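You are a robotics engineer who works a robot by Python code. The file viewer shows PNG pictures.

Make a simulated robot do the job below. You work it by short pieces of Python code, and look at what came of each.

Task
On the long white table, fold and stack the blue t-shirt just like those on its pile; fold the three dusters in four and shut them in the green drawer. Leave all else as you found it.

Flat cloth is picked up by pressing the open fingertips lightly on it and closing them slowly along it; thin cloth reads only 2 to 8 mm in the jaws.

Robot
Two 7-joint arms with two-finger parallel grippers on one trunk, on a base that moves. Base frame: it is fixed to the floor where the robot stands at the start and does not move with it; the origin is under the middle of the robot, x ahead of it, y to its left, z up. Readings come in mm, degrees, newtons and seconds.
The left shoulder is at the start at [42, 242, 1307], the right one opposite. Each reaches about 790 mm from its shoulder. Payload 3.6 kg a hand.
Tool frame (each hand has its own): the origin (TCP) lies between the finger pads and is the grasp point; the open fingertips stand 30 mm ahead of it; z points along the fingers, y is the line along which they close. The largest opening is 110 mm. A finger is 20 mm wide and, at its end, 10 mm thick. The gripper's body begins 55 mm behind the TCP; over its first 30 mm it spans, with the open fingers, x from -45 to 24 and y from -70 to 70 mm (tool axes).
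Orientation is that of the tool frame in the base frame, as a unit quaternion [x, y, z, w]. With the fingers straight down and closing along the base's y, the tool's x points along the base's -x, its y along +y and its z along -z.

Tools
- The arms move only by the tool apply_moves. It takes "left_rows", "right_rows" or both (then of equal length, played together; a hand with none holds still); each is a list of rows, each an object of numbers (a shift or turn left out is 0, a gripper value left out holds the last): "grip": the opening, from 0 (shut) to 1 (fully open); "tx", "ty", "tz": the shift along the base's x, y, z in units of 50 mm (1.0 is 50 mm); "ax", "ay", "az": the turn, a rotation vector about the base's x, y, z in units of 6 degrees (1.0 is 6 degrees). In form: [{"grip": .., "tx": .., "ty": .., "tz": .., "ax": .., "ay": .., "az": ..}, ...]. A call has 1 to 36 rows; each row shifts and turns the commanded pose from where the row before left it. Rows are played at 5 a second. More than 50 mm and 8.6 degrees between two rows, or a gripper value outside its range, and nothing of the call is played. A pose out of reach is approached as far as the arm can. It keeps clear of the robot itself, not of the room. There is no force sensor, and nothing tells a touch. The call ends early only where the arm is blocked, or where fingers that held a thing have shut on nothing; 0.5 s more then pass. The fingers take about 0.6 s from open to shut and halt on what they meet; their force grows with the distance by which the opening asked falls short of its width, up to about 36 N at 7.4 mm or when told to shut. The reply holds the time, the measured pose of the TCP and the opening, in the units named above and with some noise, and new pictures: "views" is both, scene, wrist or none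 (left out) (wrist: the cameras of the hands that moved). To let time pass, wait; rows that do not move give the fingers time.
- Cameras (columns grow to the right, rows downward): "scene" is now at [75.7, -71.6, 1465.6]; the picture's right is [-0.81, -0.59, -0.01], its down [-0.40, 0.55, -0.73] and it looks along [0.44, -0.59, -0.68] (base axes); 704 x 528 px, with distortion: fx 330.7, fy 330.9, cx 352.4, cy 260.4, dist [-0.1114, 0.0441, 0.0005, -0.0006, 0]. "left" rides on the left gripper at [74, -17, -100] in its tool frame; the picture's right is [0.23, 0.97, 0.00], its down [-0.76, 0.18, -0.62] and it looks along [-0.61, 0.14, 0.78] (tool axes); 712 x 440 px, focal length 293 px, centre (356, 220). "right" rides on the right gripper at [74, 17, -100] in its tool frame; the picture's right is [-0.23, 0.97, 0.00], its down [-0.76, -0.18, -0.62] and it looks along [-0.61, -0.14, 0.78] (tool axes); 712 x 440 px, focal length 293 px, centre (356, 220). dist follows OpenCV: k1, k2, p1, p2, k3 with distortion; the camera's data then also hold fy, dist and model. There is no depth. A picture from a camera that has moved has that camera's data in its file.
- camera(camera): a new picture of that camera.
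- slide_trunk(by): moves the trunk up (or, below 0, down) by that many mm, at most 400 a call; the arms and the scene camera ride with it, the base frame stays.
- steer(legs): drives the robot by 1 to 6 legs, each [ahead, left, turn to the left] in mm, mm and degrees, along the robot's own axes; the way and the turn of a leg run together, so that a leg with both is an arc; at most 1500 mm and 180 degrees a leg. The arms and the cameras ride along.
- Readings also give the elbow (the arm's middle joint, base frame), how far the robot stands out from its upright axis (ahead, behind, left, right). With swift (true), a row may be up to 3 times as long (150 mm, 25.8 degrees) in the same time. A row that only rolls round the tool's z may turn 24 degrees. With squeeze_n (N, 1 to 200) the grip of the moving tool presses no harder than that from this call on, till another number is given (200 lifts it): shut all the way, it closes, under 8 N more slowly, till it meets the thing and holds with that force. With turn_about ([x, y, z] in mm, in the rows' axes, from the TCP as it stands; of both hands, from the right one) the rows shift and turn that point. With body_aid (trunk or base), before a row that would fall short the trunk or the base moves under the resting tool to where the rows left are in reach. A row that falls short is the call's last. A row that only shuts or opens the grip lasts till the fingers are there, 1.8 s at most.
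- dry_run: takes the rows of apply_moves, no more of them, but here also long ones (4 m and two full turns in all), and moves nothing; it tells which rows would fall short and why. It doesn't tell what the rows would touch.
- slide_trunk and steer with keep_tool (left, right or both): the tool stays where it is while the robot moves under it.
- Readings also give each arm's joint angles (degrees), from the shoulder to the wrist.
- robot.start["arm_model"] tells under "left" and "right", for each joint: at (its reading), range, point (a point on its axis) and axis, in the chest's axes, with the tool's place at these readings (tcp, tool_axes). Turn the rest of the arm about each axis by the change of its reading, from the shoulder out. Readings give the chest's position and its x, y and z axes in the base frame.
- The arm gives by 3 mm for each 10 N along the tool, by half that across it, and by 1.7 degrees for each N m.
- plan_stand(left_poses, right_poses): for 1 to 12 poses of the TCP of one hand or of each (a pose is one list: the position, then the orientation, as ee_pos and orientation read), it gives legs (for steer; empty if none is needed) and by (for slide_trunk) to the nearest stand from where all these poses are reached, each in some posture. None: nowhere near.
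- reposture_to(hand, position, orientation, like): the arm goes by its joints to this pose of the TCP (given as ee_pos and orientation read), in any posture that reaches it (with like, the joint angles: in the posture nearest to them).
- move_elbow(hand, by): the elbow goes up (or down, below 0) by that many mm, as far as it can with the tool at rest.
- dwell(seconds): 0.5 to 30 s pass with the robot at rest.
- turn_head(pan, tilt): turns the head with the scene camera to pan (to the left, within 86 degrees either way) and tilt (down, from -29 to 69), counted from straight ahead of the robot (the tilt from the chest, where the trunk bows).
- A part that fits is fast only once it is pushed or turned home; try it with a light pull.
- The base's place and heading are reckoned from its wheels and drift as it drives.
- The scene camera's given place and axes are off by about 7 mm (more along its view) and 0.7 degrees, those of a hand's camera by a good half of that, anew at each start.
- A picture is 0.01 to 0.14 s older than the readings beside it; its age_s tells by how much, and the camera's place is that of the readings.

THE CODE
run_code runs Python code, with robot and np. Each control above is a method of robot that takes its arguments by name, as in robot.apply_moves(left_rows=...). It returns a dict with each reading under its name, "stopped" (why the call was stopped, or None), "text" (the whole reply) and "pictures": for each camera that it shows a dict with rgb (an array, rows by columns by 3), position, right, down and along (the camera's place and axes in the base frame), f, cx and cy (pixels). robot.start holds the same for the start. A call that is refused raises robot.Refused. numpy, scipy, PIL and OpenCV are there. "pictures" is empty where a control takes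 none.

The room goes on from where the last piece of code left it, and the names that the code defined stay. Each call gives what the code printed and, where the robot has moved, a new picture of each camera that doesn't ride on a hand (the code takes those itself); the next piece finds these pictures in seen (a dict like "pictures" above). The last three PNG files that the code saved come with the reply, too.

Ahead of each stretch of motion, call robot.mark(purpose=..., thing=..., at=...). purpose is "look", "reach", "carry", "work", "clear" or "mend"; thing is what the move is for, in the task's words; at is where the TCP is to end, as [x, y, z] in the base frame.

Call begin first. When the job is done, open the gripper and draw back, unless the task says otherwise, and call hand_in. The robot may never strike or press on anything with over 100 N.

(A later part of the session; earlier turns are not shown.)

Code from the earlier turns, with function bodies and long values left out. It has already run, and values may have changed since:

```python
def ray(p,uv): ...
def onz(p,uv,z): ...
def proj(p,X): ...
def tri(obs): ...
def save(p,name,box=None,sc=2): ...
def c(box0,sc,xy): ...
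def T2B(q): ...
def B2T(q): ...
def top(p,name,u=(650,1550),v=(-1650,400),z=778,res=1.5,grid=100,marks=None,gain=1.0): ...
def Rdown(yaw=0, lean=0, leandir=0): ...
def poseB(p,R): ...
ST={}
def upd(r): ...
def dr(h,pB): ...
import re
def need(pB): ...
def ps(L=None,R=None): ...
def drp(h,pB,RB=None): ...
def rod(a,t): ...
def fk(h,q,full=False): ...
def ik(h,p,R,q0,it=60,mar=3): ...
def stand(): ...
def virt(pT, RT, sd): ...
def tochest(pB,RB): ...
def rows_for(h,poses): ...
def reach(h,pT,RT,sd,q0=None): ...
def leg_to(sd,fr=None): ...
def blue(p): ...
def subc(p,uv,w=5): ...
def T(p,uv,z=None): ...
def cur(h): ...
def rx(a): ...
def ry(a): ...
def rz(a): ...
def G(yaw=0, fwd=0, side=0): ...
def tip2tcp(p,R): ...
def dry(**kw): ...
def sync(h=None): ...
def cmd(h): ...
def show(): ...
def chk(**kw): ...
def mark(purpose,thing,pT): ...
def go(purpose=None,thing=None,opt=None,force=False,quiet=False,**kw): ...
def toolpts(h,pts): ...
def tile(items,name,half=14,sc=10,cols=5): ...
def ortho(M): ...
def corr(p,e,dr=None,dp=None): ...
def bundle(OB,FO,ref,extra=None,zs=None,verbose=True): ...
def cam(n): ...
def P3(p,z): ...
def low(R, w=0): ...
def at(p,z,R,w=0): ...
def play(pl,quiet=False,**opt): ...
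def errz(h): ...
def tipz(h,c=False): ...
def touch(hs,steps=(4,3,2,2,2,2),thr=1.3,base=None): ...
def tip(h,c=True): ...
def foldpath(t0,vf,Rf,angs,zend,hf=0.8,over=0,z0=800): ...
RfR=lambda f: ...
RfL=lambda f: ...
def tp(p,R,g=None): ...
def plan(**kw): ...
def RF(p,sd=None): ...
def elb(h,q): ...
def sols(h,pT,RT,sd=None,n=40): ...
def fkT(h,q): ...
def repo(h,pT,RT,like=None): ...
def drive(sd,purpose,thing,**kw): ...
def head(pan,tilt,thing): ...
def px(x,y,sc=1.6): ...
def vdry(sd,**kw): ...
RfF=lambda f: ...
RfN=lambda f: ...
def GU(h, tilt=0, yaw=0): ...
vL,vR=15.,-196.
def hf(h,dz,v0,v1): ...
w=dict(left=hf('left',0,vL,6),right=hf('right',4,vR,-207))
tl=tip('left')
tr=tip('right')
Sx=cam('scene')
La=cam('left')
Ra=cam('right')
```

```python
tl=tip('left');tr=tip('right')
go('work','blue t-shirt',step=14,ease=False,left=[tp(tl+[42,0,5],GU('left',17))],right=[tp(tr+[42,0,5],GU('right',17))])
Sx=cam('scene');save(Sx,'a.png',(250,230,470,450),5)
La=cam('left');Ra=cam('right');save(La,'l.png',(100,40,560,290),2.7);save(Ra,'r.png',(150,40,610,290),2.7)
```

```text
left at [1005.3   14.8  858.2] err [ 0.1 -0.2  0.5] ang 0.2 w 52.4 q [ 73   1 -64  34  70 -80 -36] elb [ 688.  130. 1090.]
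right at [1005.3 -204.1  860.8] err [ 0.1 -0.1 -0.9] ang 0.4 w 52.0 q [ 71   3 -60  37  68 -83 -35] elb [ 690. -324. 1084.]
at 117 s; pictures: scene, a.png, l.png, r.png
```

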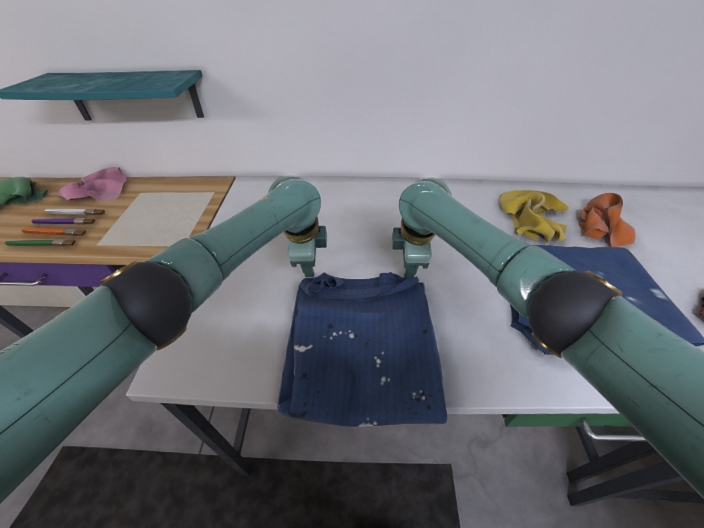

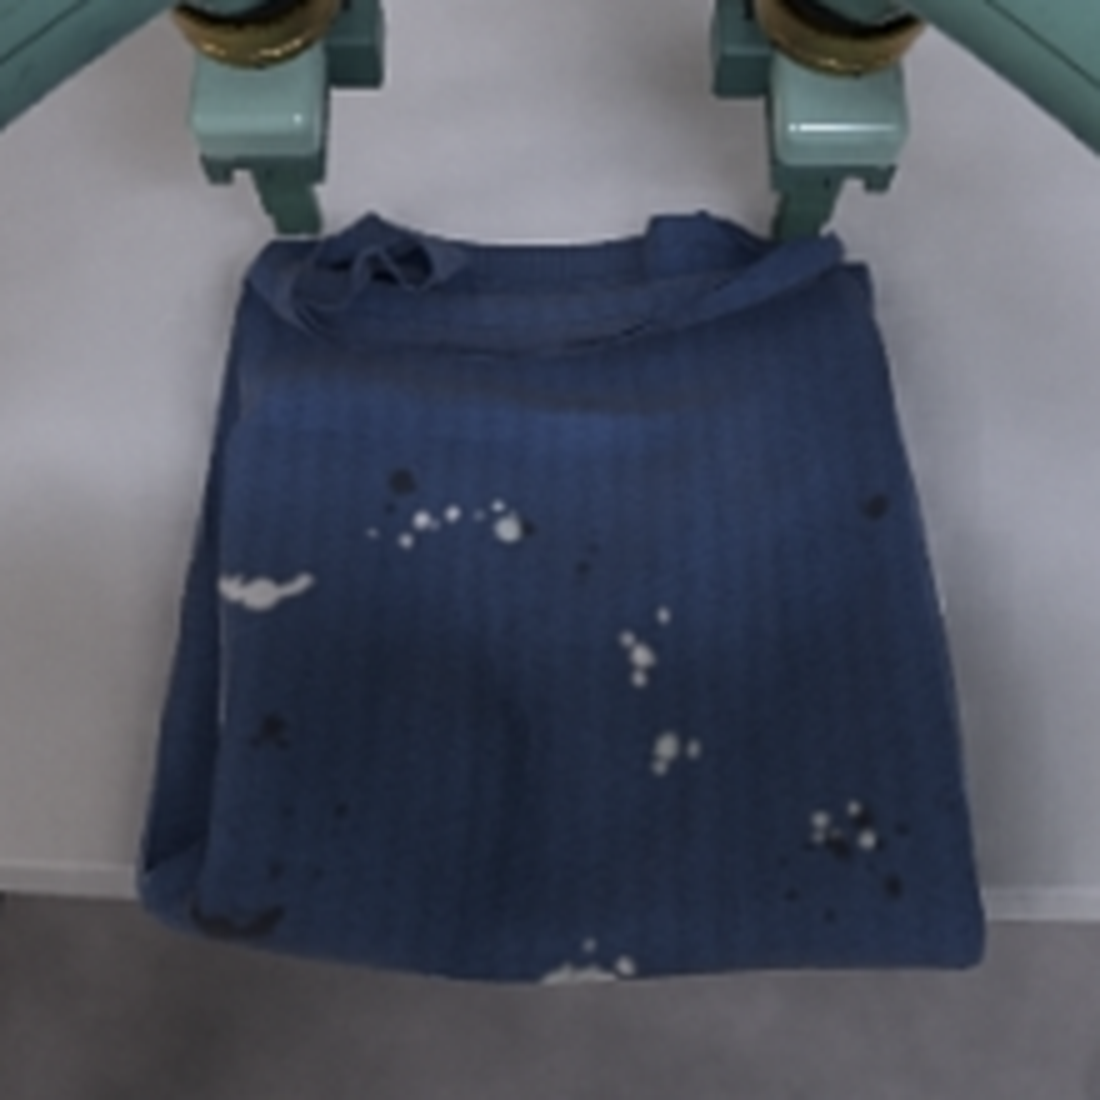

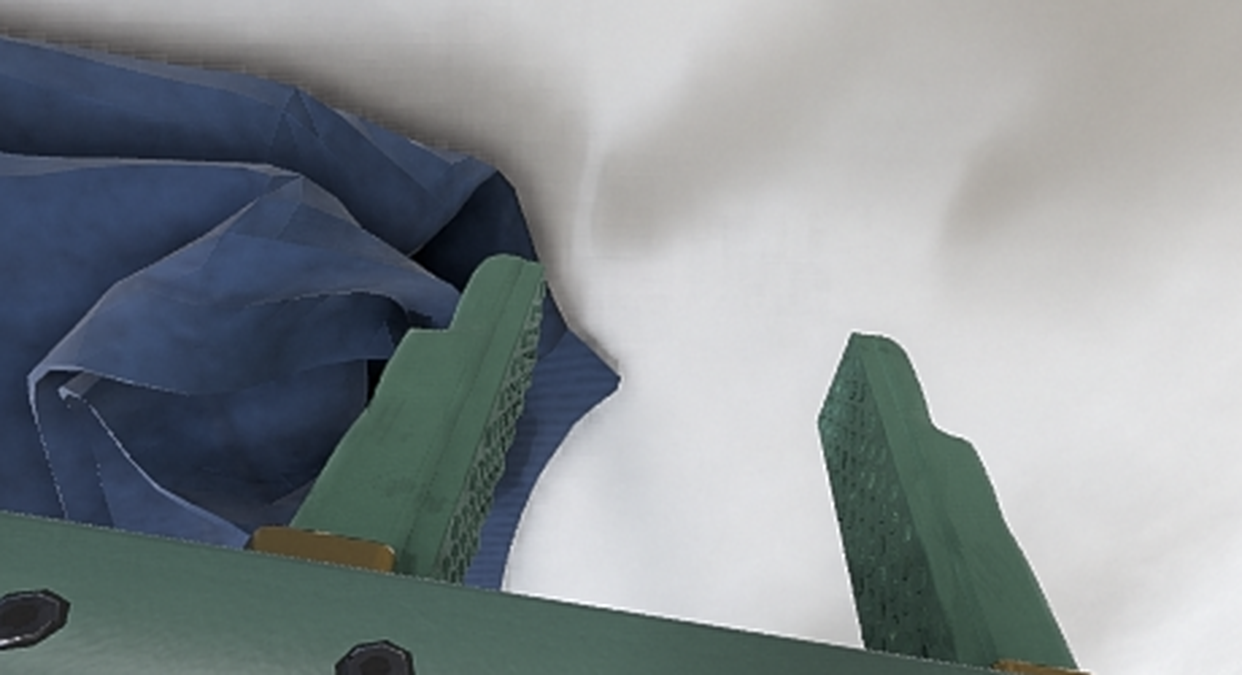

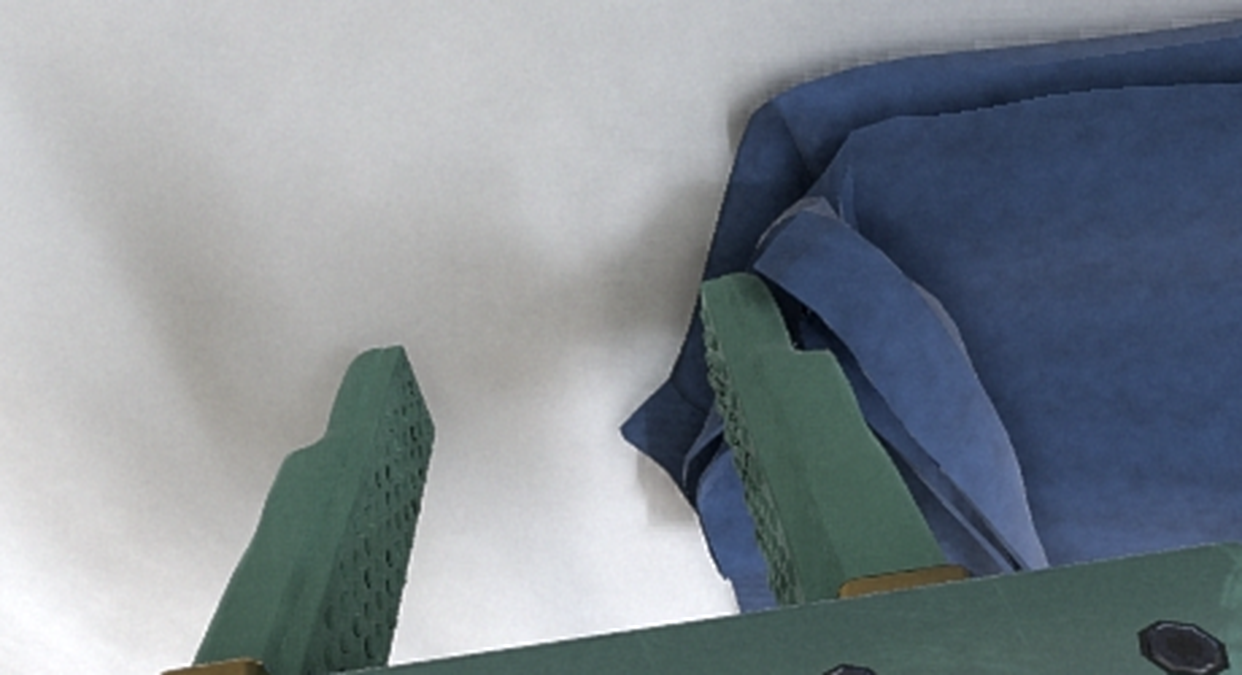

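```python
tl=tip('left');tr=tip('right')
if go('work','blue t-shirt',left=[tp(tl+[-10,5,60],GU('left',17)),tp([820,150,930],GU('left',20),50)],right=[tp(tr+[-10,0,60],GU('right',17)),tp([885,-100,880],G(0,10),70)]):
    Sx=cam('scene');save(Sx,'a.png',(250,230,470,450),5)
    La=cam('left');Ra=cam('right');save(La,'l.png',sc=1.6);save(Ra,'r.png',sc=1.6)
```

```text
left at [810.  150.5 958.3] err [0.2 0.5 0.1] ang 0.4 w 49.4 q [  60   53  -60  120   88 -108    2] elb [ 573.  381. 1094.]
right at [ 879.  -100.1  909.3] err [-0.8 -0.1 -0.2] ang 0.2 w 69.5 q [  61    2  -55   74   79 -123   96] elb [ 664. -320. 1037.]
at 121 s; pictures: scene, a.png, l.png, r.png
```

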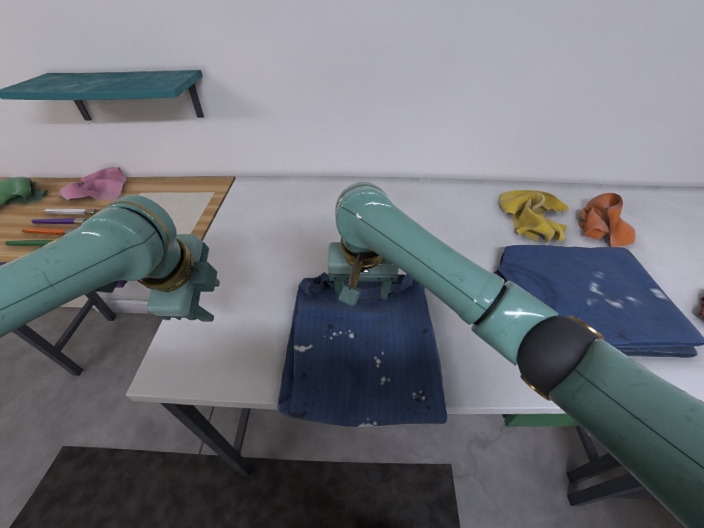

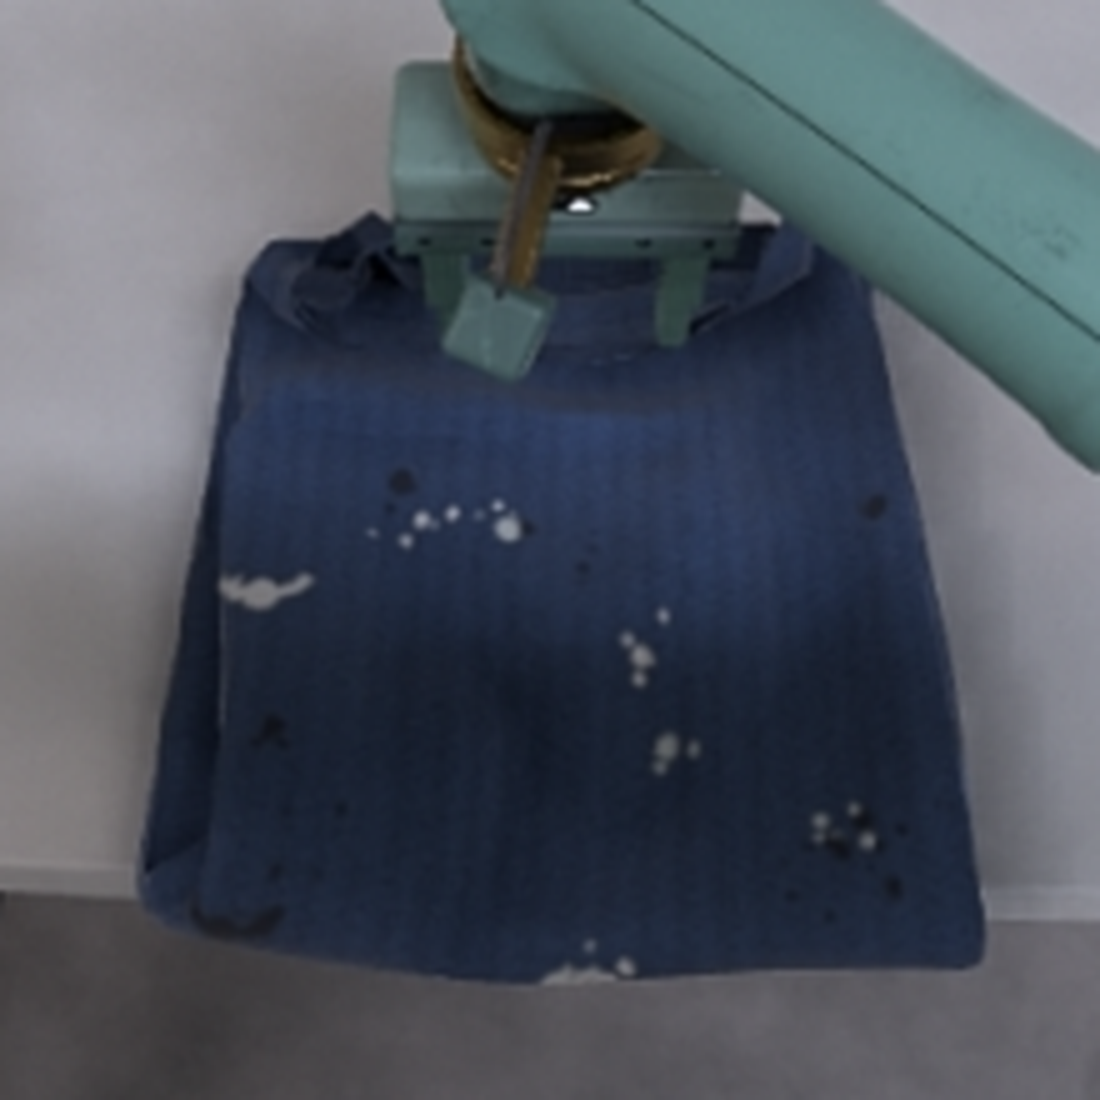

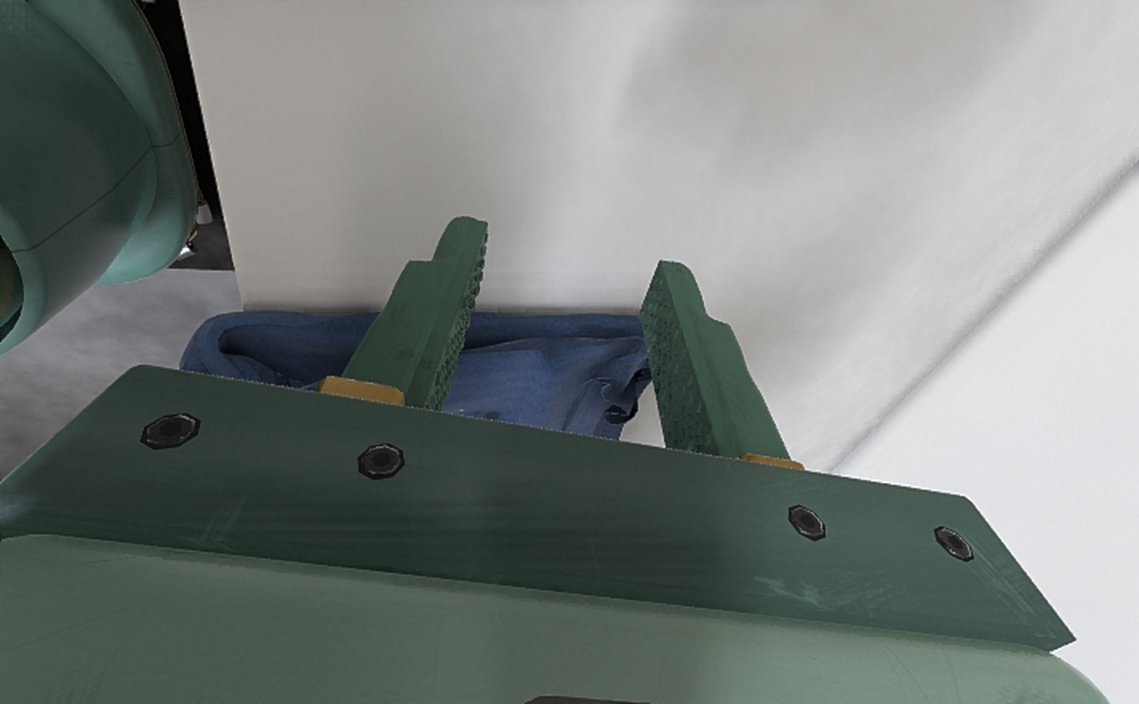

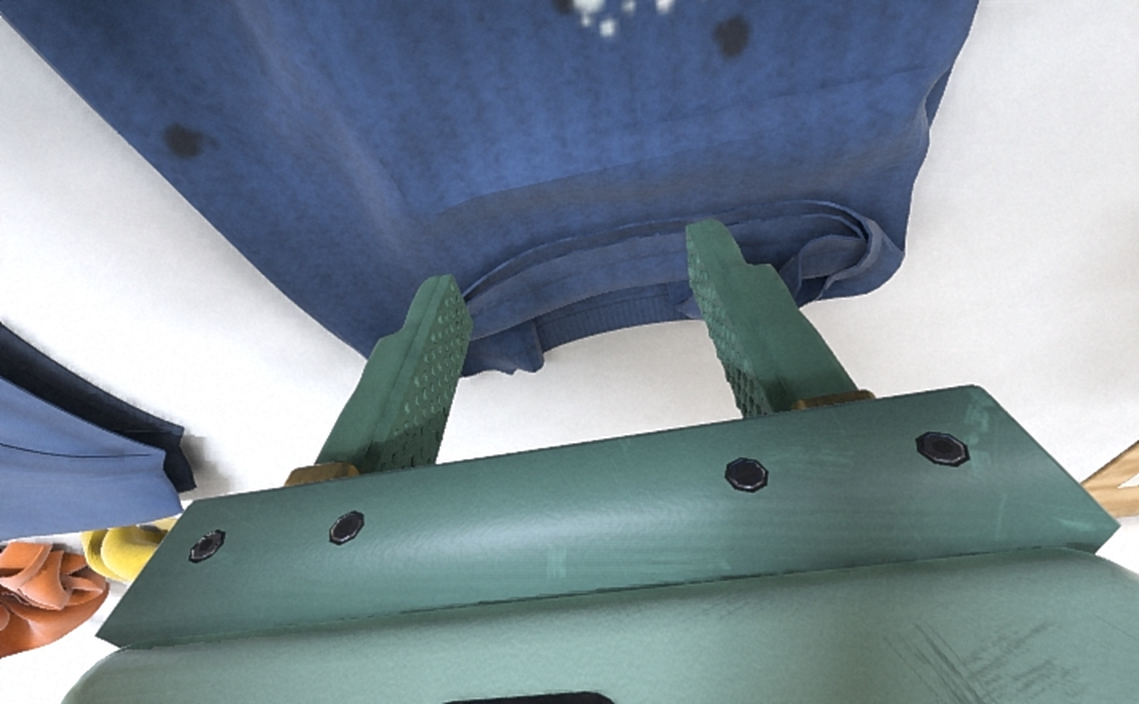

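```python
for z in (805,810,815,820,825,830,835):
    print(z,'edge R',T(Ra,px(590,236),z),'S',T(Sx,c((250,230),5,(580,360)),z),'| loop R',T(Ra,px(600,295),z),'S',T(Sx,c((250,230),5,(600,287)),z))
print('spot',B2T(tri([(Ra,px(731,37)),(Sx,c((250,230),5,(401,482)))])[0]),B2T(tri([(Ra,px(183,141)),(Sx,c((250,230),5,(872,506)))])[0]))
```

```text
805 edge R [923.  -96.6 805. ] S [ 922.1 -112.1  805. ] | loop R [961.2 -98.7 805. ] S [ 962.6 -121.2  805. ]
810 edge R [919.5 -96.3 810. ] S [ 918.3 -111.9  810. ] | loop R [956.7 -98.3 810. ] S [ 958.4 -120.9  810. ]
815 edge R [916.  -95.9 815. ] S [ 914.4 -111.8  815. ] | loop R [952.2 -97.9 815. ] S [ 954.2 -120.7  815. ]
820 edge R [912.5 -95.6 820. ] S [ 910.5 -111.6  820. ] | loop R [947.8 -97.5 820. ] S [ 950.  -120.4  820. ]
825 edge R [909.1 -95.2 825. ] S [ 906.7 -111.4  825. ] | loop R [943.3 -97.1 825. ] S [ 945.8 -120.2  825. ]
830 edge R [905.6 -94.9 830. ] S [ 902.8 -111.3  830. ] | loop R [938.8 -96.7 830. ] S [ 941.5 -120.   830. ]
835 edge R [902.1 -94.5 835. ] S [ 899.  -111.1  835. ] | loop R [934.3 -96.2 835. ] S [ 937.3 -119.7  835. ]
spot [845.3 -40.8 828.7] [ 832.9 -220.4  832.6]
at 121 s; pictures: none, as the robot has not moved
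```

```python
w=[tp([892,-88,826],G(0,10),84),tp([915,-88,821],G(0,10)),tp([965,-88,820],G(0,14)),tp([1015,-88,822],G(0,20)),tp([1015,-88,880],G(0,20))]
if go('work','blue t-shirt',step=20,right=w):
    Sx=cam('scene');save(Sx,'a.png',(250,230,470,450),5)
    Ra=cam('right');save(Ra,'r.png',sc=1.6)
```

```text
NOT PLAYED: right hand would fall short: row 8, 9 (row 8: the arm is stretched; short by 3.0 mm and 0.0 degrees; another posture of the arm reaches the last pose; with body_aid the robot looks for a place from which the rows are in reach)
at 121 s; pictures: scene
```

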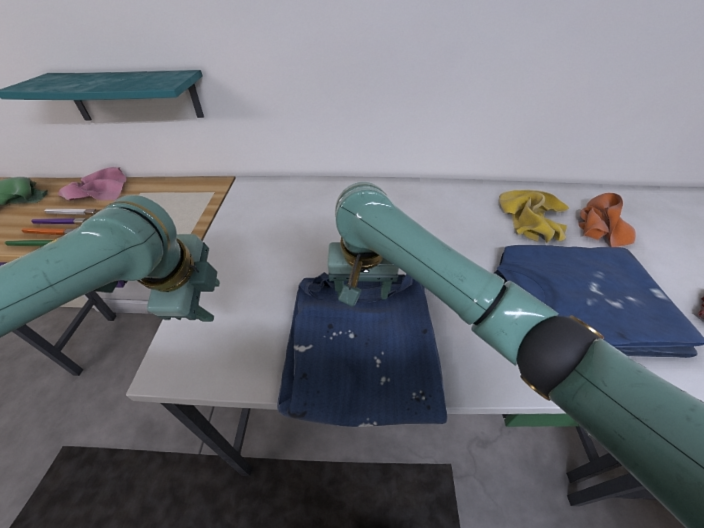

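```python
w=[tp([892,-88,828],G(0,14),84),tp([915,-88,823],G(0,16)),tp([965,-88,823],G(0,23)),tp([1012,-88,825],G(0,30)),tp([1000,-88,885],G(0,26))]
if go('work','blue t-shirt',step=20,right=w):
    Sx=cam('scene');save(Sx,'a.png',(250,230,470,450),5)
    Ra=cam('right');save(Ra,'r.png',sc=1.6)
```

```text
left at [810.1 150.5 958.5] err [0.3 0.5 0.3] ang 0.4 w 49.4 q [  60   53  -60  120   88 -108    3] elb [ 573.  381. 1094.]
right at [986.5 -88.7 911.9] err [-0.3 -0.7 -0.1] ang 0.3 w 82.3 q [ 70  -6 -60  48  56 -89  73] elb [ 683. -278. 1082.]
at 124 s; pictures: scene, a.png, r.png
```

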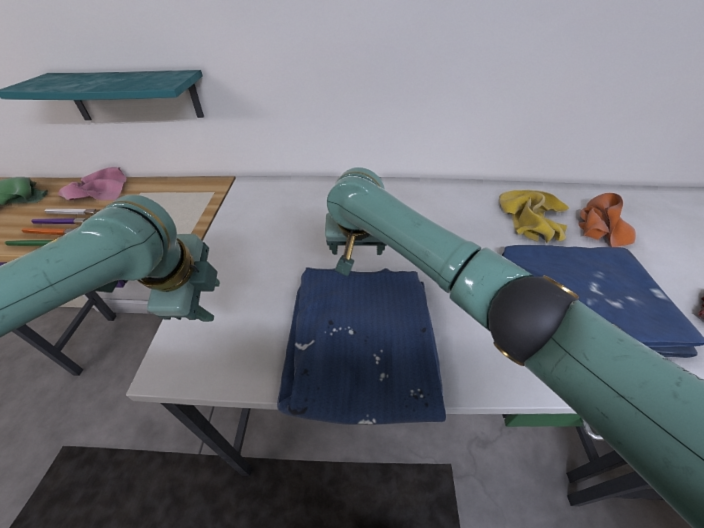

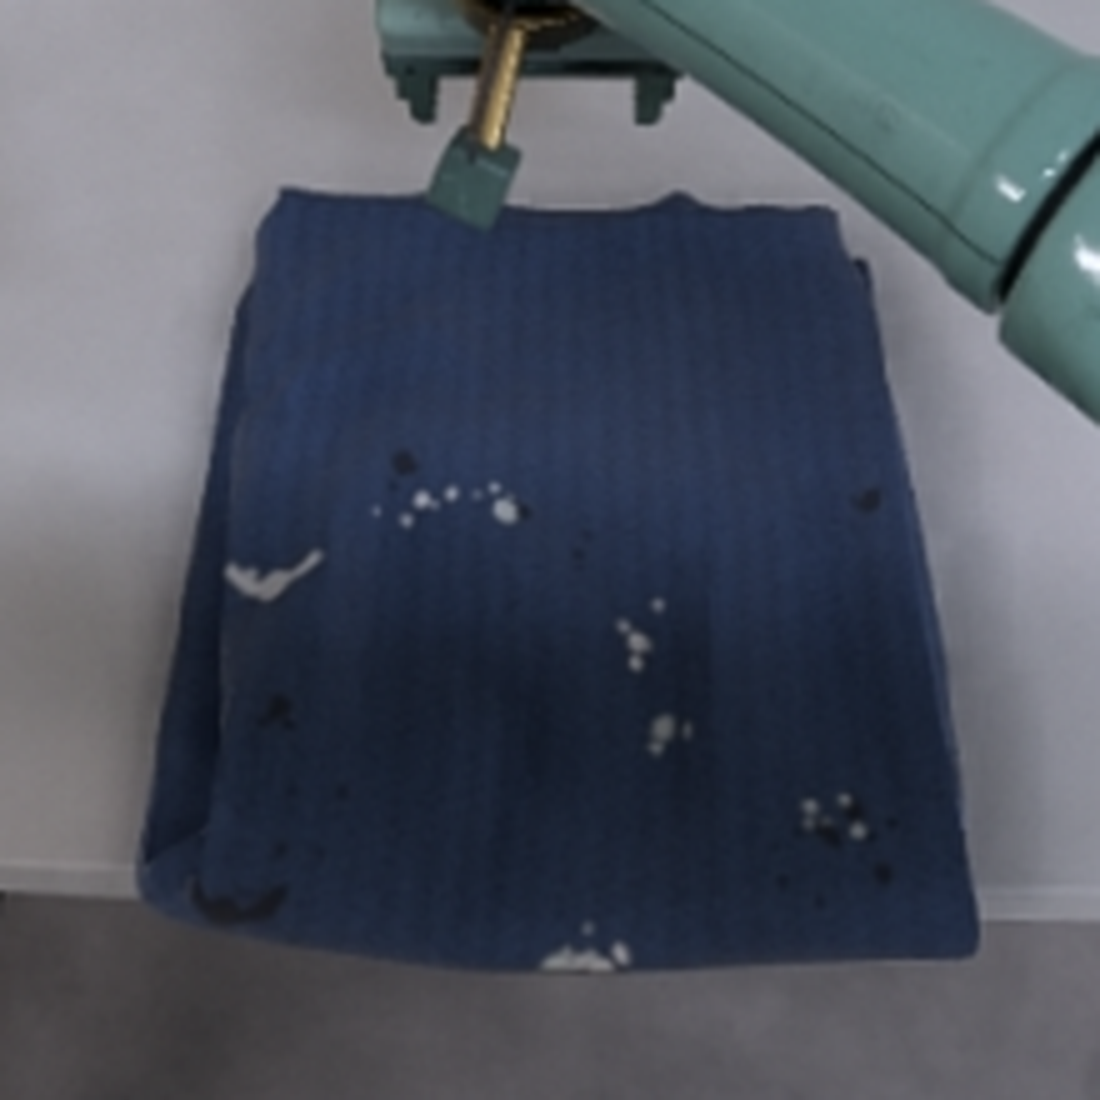

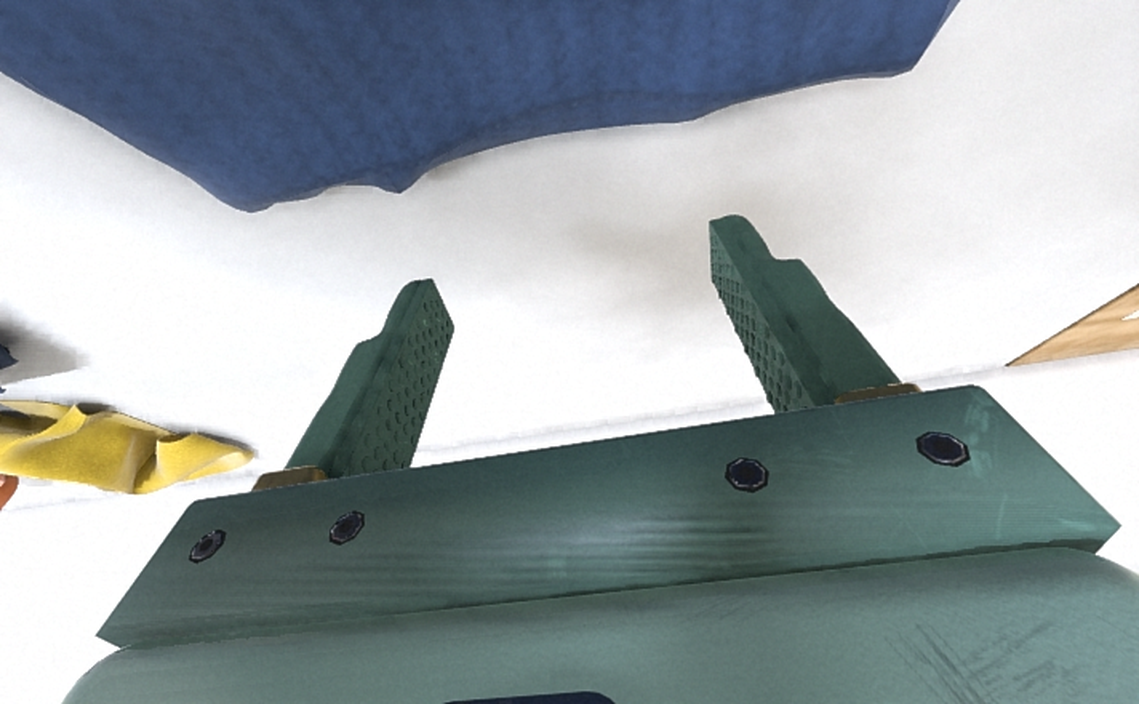

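```python
def short(t):
    if 'every' in t: return 'ok'
    m=re.findall(r'(\w+) hand would fall short: row[^(]*\(row (\d+): ([^;]*); short by ([\d.]+)',t);return [(a[0],b,c_[:22],d) for a,b,c_,d in m] or t
for su in (170,210,250):
  for tl in (45,55):
    w={h:[tp([690,v,900],GU(h,tl)),tp([690,v,795],GU(h,tl)),tp([700,v,900],GU(h,tl)),tp([740,v,1050],GU(h,35)),tp([740,v,1200],GU(h,25))] for h,v in(('left',-10),('right',-195))}
    print(su,tl,short(vdry(np.array([su,-100,0.]),**w)))
def LP(h,v,z,tilt): return tp([930+(92 if h=='left' else -92),v,z],GU(h,tilt,-90))
for sd in [(575,-150,-55),(575,-180,-60),(560,-120,-65),(575,-200,-50)]:
    w={h:[LP(h,-420,1200,25),LP(h,-480,1120,15),LP(h,-560,1040,5),LP(h,-620,990,0)] for h in('left','right')}
    print('stage1',sd,short(vdry(np.array(sd,float),**w)))
for sd in [(575,-460,-55),(575,-420,-65),(575,-380,-75),(575,-440,-65)]:
  for ph in (-25,-40):
    w={h:[LP(h,-620,990,0),LP(h,-690,915,ph/2),LP(h,-745,855,ph),LP(h,-785,890,ph)] for h in('left','right')}
    print('stage2',sd,ph,short(vdry(np.array(sd,float),**w)))
```

```text
170 45 ok
170 55 ok
210 45 ok
210 55 ok
250 45 ok
250 55 ok
stage1 (575, -150, -55) ok
stage1 (575, -180, -60) ok
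stage1 (560, -120, -65) ok
stage1 (575, -200, -50) ok
stage2 (575, -460, -55) -25 ok
stage2 (575, -460, -55) -40 [('l', '4', 'the arm is stretched', '10.0')]
stage2 (575, -420, -65) -25 ok
stage2 (575, -420, -65) -40 ok
stage2 (575, -380, -75) -25 [('r', '3', 'joint 2 at its end (1 ', '16.0')]
stage2 (575, -380, -75) -40 [('r', '3', 'joint 2 at its end (1 ', '47.0')]
stage2 (575, -440, -65) -25 ok
stage2 (575, -440, -65) -40 ok
at 124 s; pictures: scene
```

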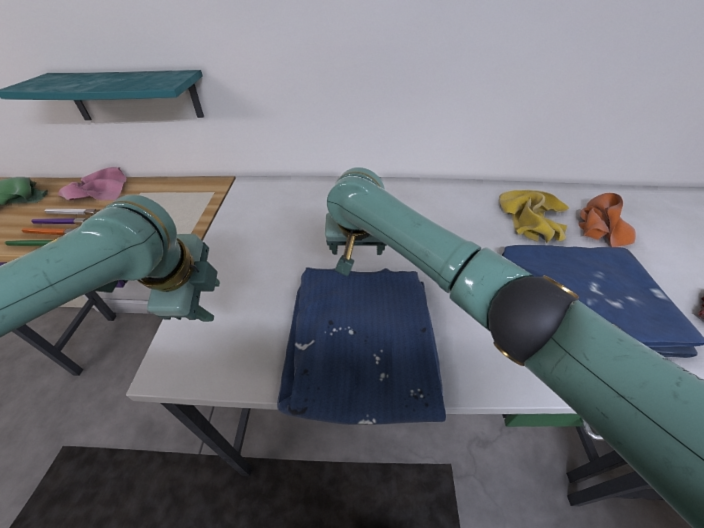

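```python
Sx=drive((232,-98,0),'reach','blue t-shirt')
w=dict(left=[tp([680,-8,865],GU('left',50),60)],right=[tp([680,-198,869],GU('right',50),60)])
if go('reach','blue t-shirt',**w):
    Sx=cam('scene');La=cam('left');Ra=cam('right');save(La,'l.png',sc=1.6);save(Ra,'r.png',sc=1.6);top(Sx,'a.png',u=(600,1100),v=(-400,200),z=810,res=0.7,gain=1.5,grid=50)
```

```text
['stands out: [680.0, 280.0, 550.0, 300.0]'] None stand [228.1 -98.5  -0.2]
left at [656.5  -7.8 884.5] err [-0.5  0.2  0.2] ang 0.3 w 58.3 q [  43   31  -79  125   28 -112   27] elb [468. 278. 982.]
right at [ 656.2 -198.4  888.7] err [-0.8 -0.4  0.4] ang 0.2 w 59.4 q [  60   33  -96  126   36 -114   42] elb [ 514. -487. 1036.]
at 129 s; pictures: scene, l.png, r.png, a.png
```

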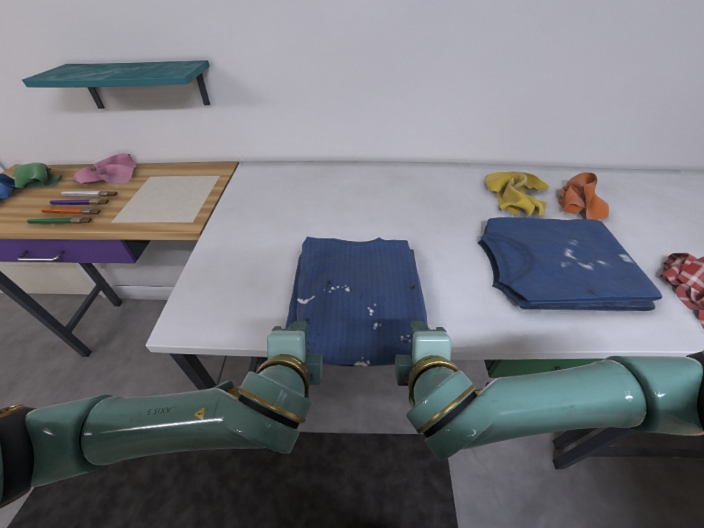

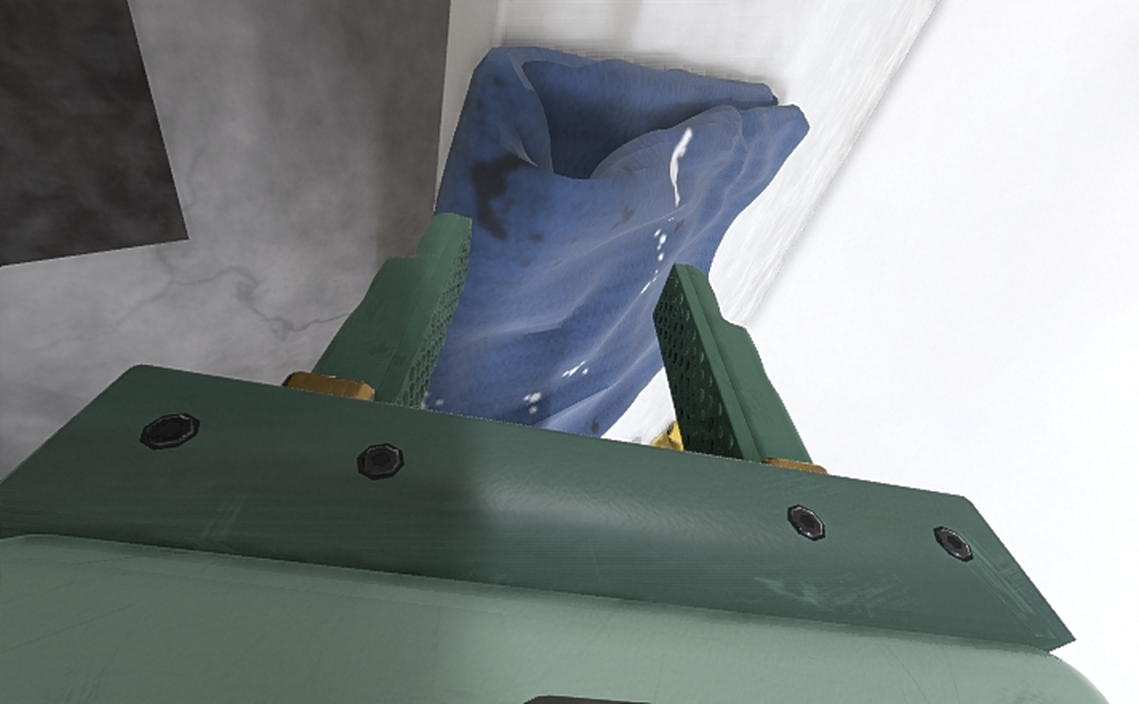

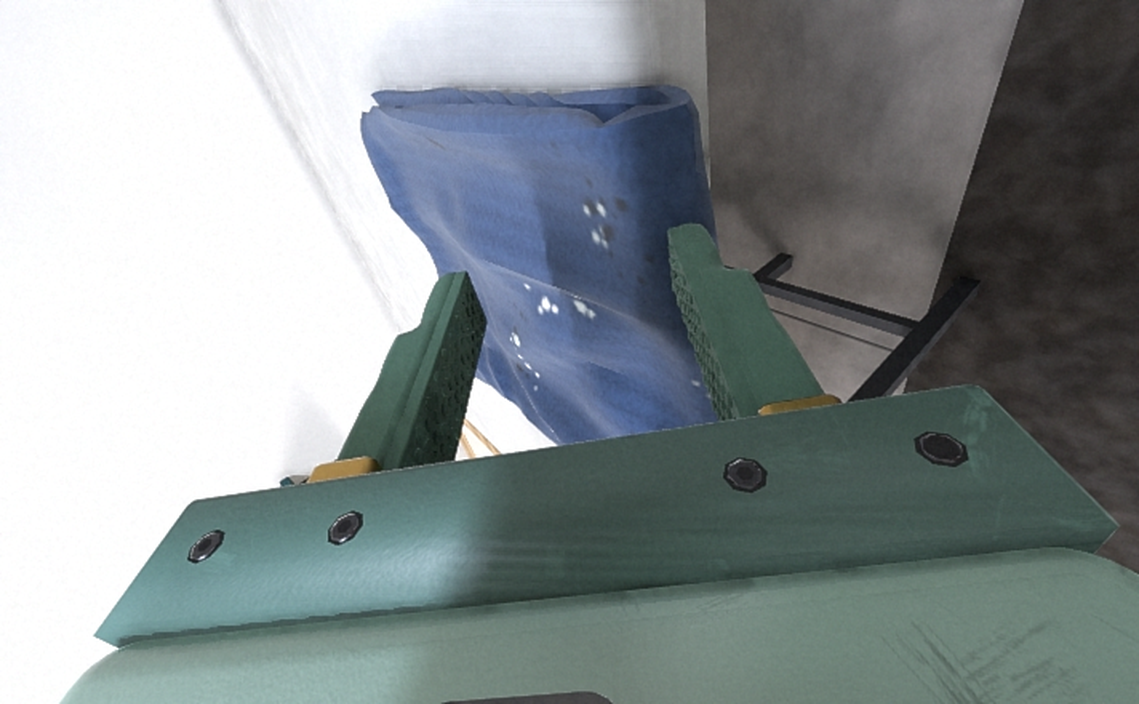

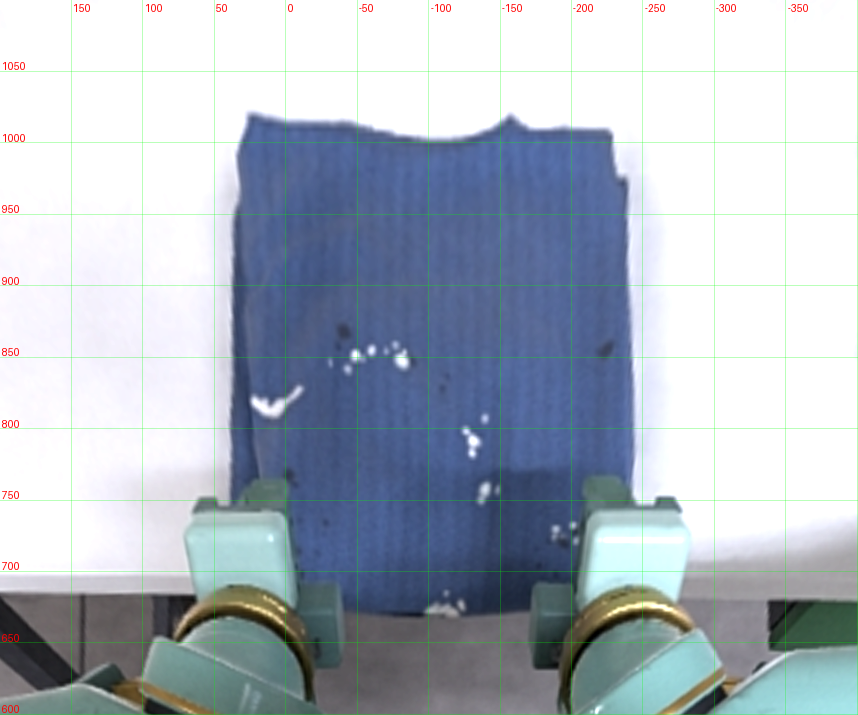

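```python
save(La,'l.png',(240,0,400,150),6);save(Ra,'r.png',(360,0,520,150),6)
print('L top',T(La,px(499,15),797),'L low',T(La,px(448,15),769),T(La,px(434,205),769))
print('R top',T(Ra,px(652,15),802),'R low',T(Ra,px(706,15),774),T(Ra,px(711,180),774))
print('loop top spots',B2T(tri([(La,px(532,401)),(Ra,px(584,308))])[0]))
```

```text
L top [704.7  44.6 797. ] L low [706.6  38.7 769. ] [705.  -33.9 769. ]
R top [ 697.4 -254.8  802. ] R low [ 698.2 -248.9  774. ] [ 699.3 -189.2  774. ]
loop top spots [ 740.6 -138.1  825.7]
at 129 s; pictures: l.png, r.png
```

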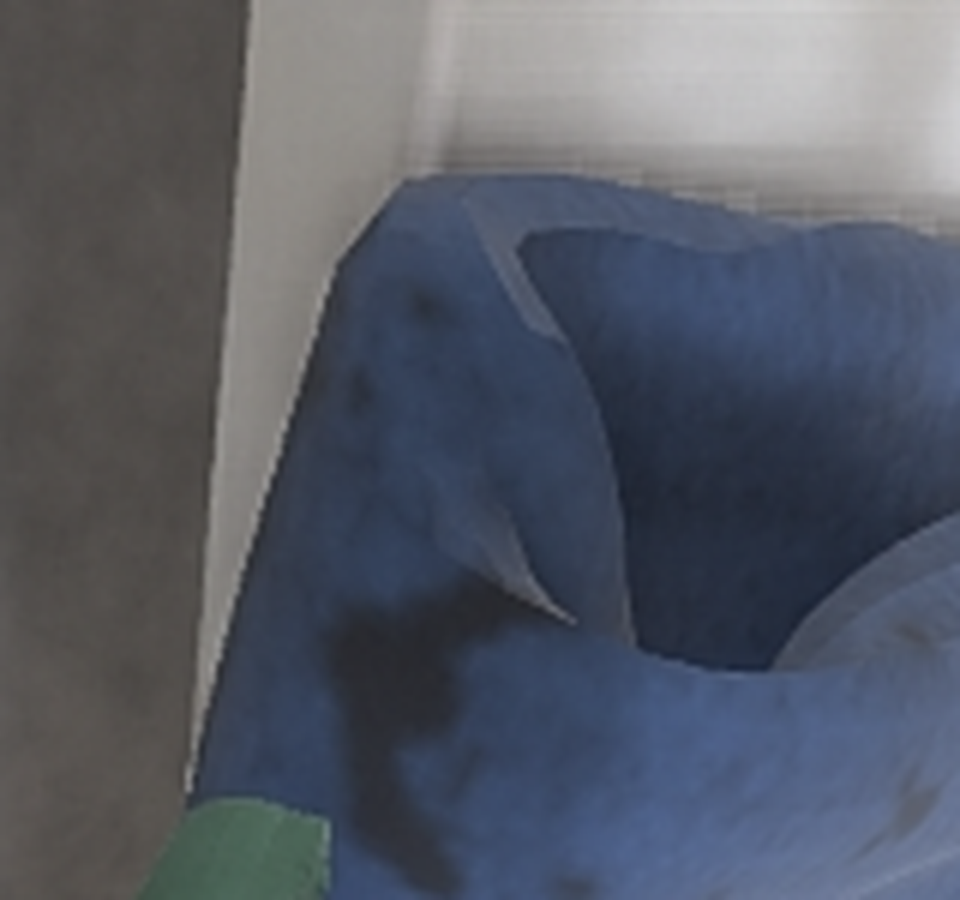

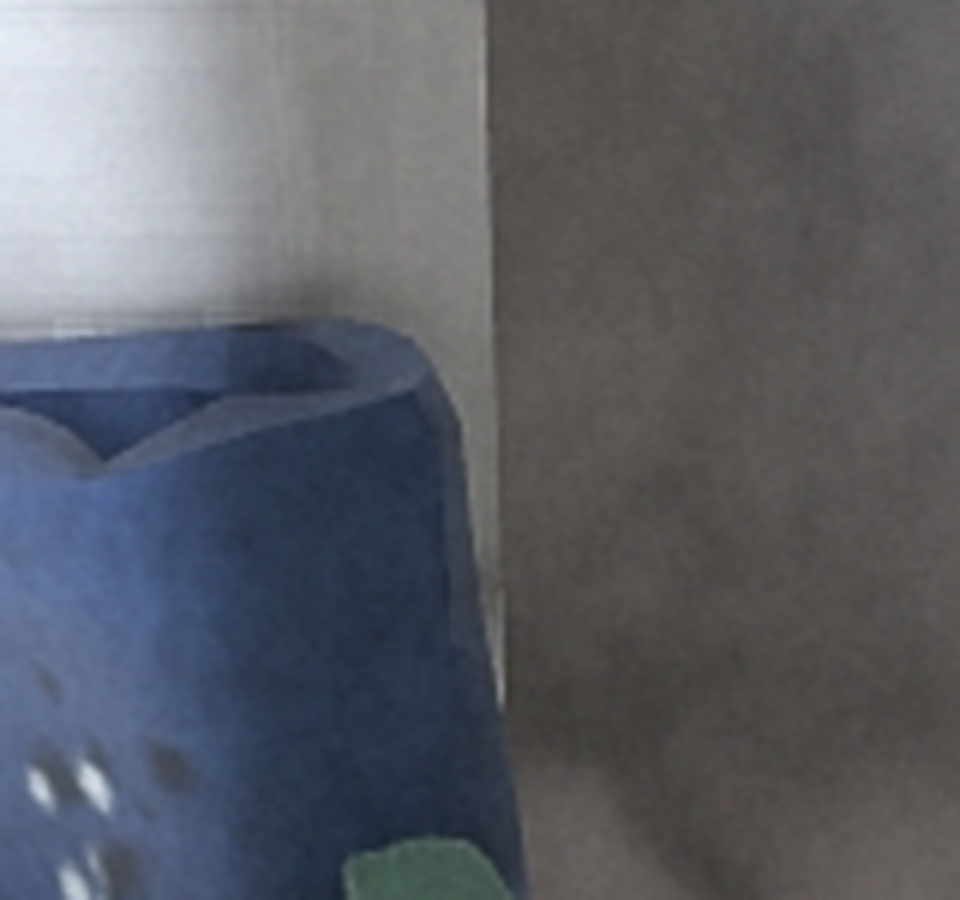

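```python
EZ={'left':(705,797,-12),'right':(698,802,-194)}
def gp(h,du,dz,g,tl=50): E,Z,v=EZ[h];return tp([E+du,v,Z+dz],GU(h,tl),g)
w={h:[gp(h,-8,25,82),gp(h,0,8,80),gp(h,5,-8,64)] for h in EZ}
if go('reach','blue t-shirt',step=22,**w):
    w={h:[gp(h,-15,-3,42)] for h in EZ}
    go('work','blue t-shirt',step=8,ease=False,**w)
    Sx=cam('scene');La=cam('left');Ra=cam('right');save(La,'l.png',(150,20,560,290),2.7);save(Ra,'r.png',(150,20,560,290),2.7);top(Sx,'a.png',u=(600,1100),v=(-400,200),z=810,res=0.7,gain=1.5,grid=50)
```

```text
left at [686.4 -12.5 808.6] err [-0.6 -0.5  0.3] ang 0.1 w 64.5 q [ 45  28 -86 108  18 -95  27] elb [476. 265. 981.]
right at [ 679.6 -194.5  813.9] err [-0.4 -0.5  0.6] ang 0.3 w 64.3 q [  59   29 -103  110   25  -97   41] elb [ 516. -469. 1026.]
left at [666.4 -12.1 814.3] err [-0.6 -0.1  1. ] ang 0.2 w 42.1 q [ 43  29 -86 111  17 -98  28] elb [466. 269. 976.]
right at [ 660.2 -194.8  818.8] err [ 0.2 -0.8  0.5] ang 0.3 w 42.4 q [  57   30 -102  114   25 -101   42] elb [ 508. -474. 1019.]
at 132 s; pictures: scene, l.png, r.png, a.png
```

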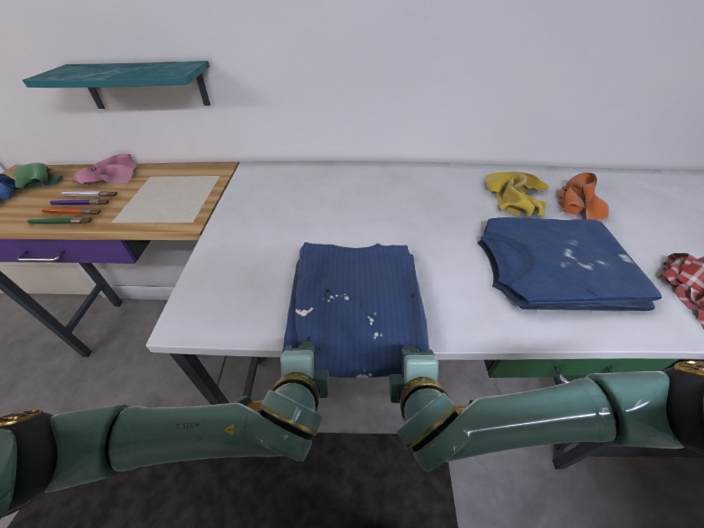

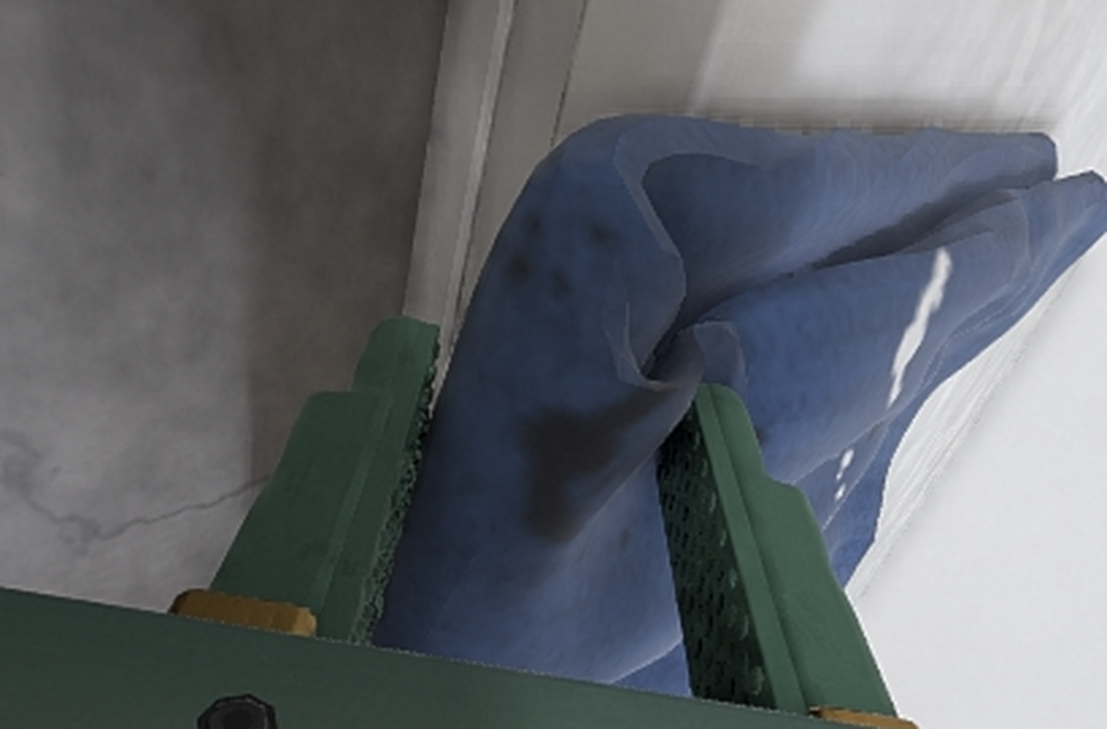

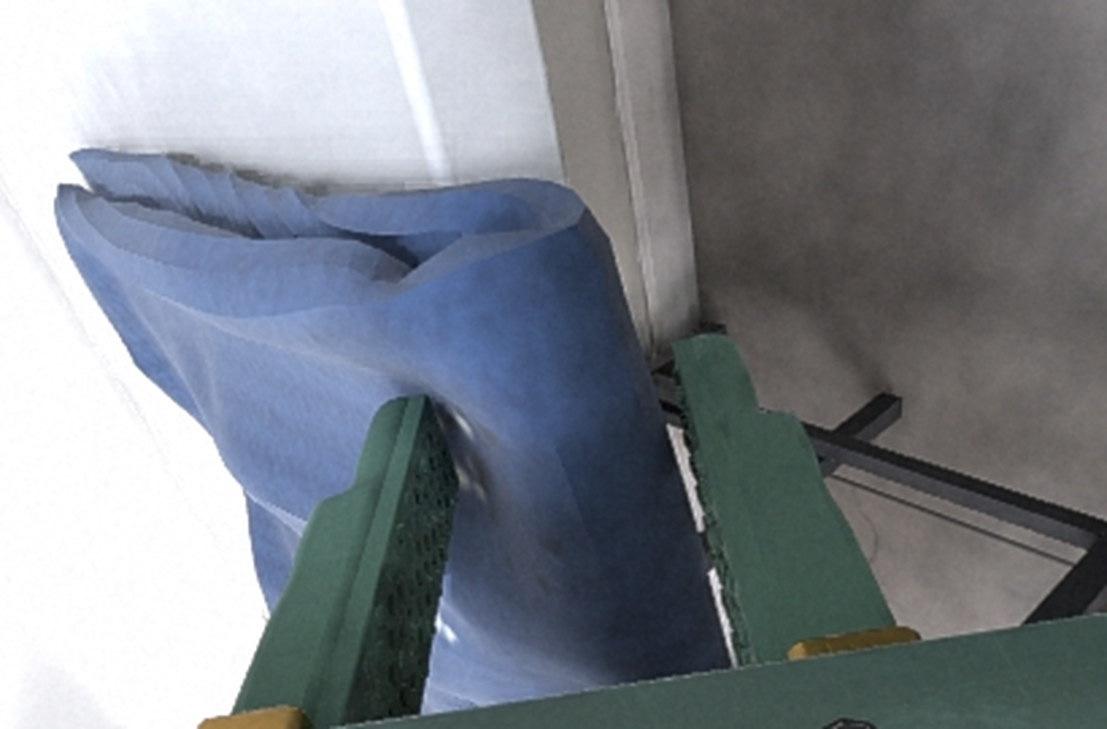

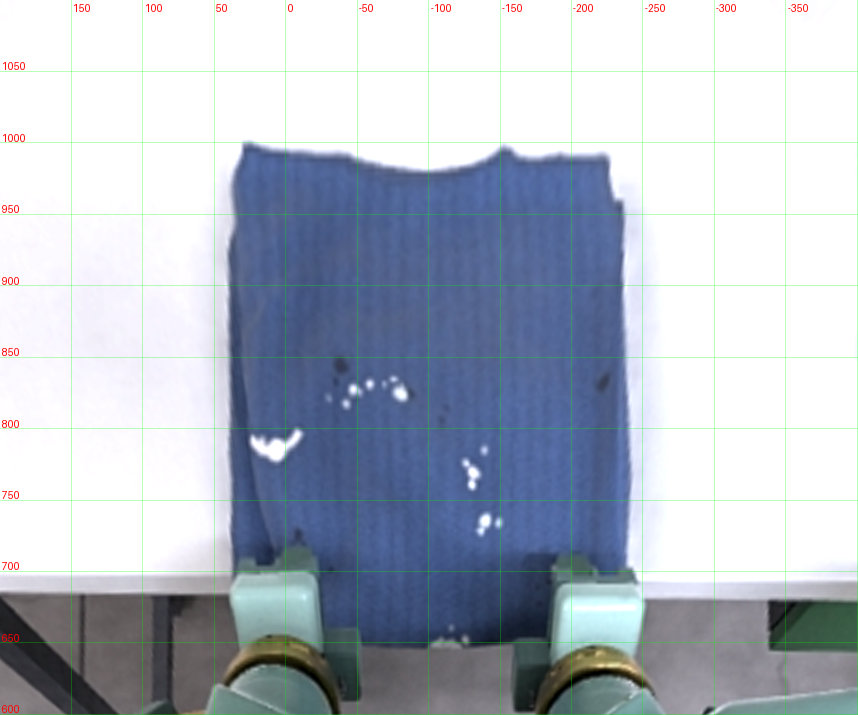

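```python
w={h:[gp(h,-9,7,0)] for h in EZ}
go('work','blue t-shirt',nmin=6,ease=False,**w)
La=cam('left');Ra=cam('right');save(La,'l.png',(150,20,560,290),2.7);save(Ra,'r.png',(150,20,560,290),2.7)
if min(ST['left_gripper_width'],ST['right_gripper_width'])>5:
    w={h:[tp([715,v,870+dz],GU(h,48)),tp([745,v,1020+dz],GU(h,36)),tp([770,v,1205+dz],GU(h,22))] for h,v,dz in(('left',-11,0),('right',-195,4))}
    go('carry','blue t-shirt',step=30,**w)
    Sx=cam('scene');La=cam('left');Ra=cam('right');save(Sx,'a.png');save(La,'l2.png',sc=1.6);save(Ra,'r2.png',sc=1.6)
```

```text
left at [671.3 -12.9 826.1] err [-1.7 -0.9  2.8] ang 0.3 w 9.2 q [ 43  29 -85 113  19 -99  27] elb [469. 269. 979.]
right at [ 665.  -194.2  829.4] err [-1.  -0.2  1.1] ang 0.1 w 8.5 q [  58   30 -102  115   27 -102   42] elb [ 513. -473. 1025.]
left at [ 758.5  -11.4 1233.8] err [-0.3 -0.4  1. ] ang 0.2 w 8.7 q [ 108   21  -67   91  132 -140   30] elb [ 591.  228. 1276.]
right at [ 759.  -195.5 1237.9] err [ 0.3 -0.5  1.1] ang 0.3 w 8.4 q [ 113   24  -74   91  131 -130   22] elb [ 580. -441. 1299.]
at 139 s; pictures: scene, a.png, l2.png, r2.png
```

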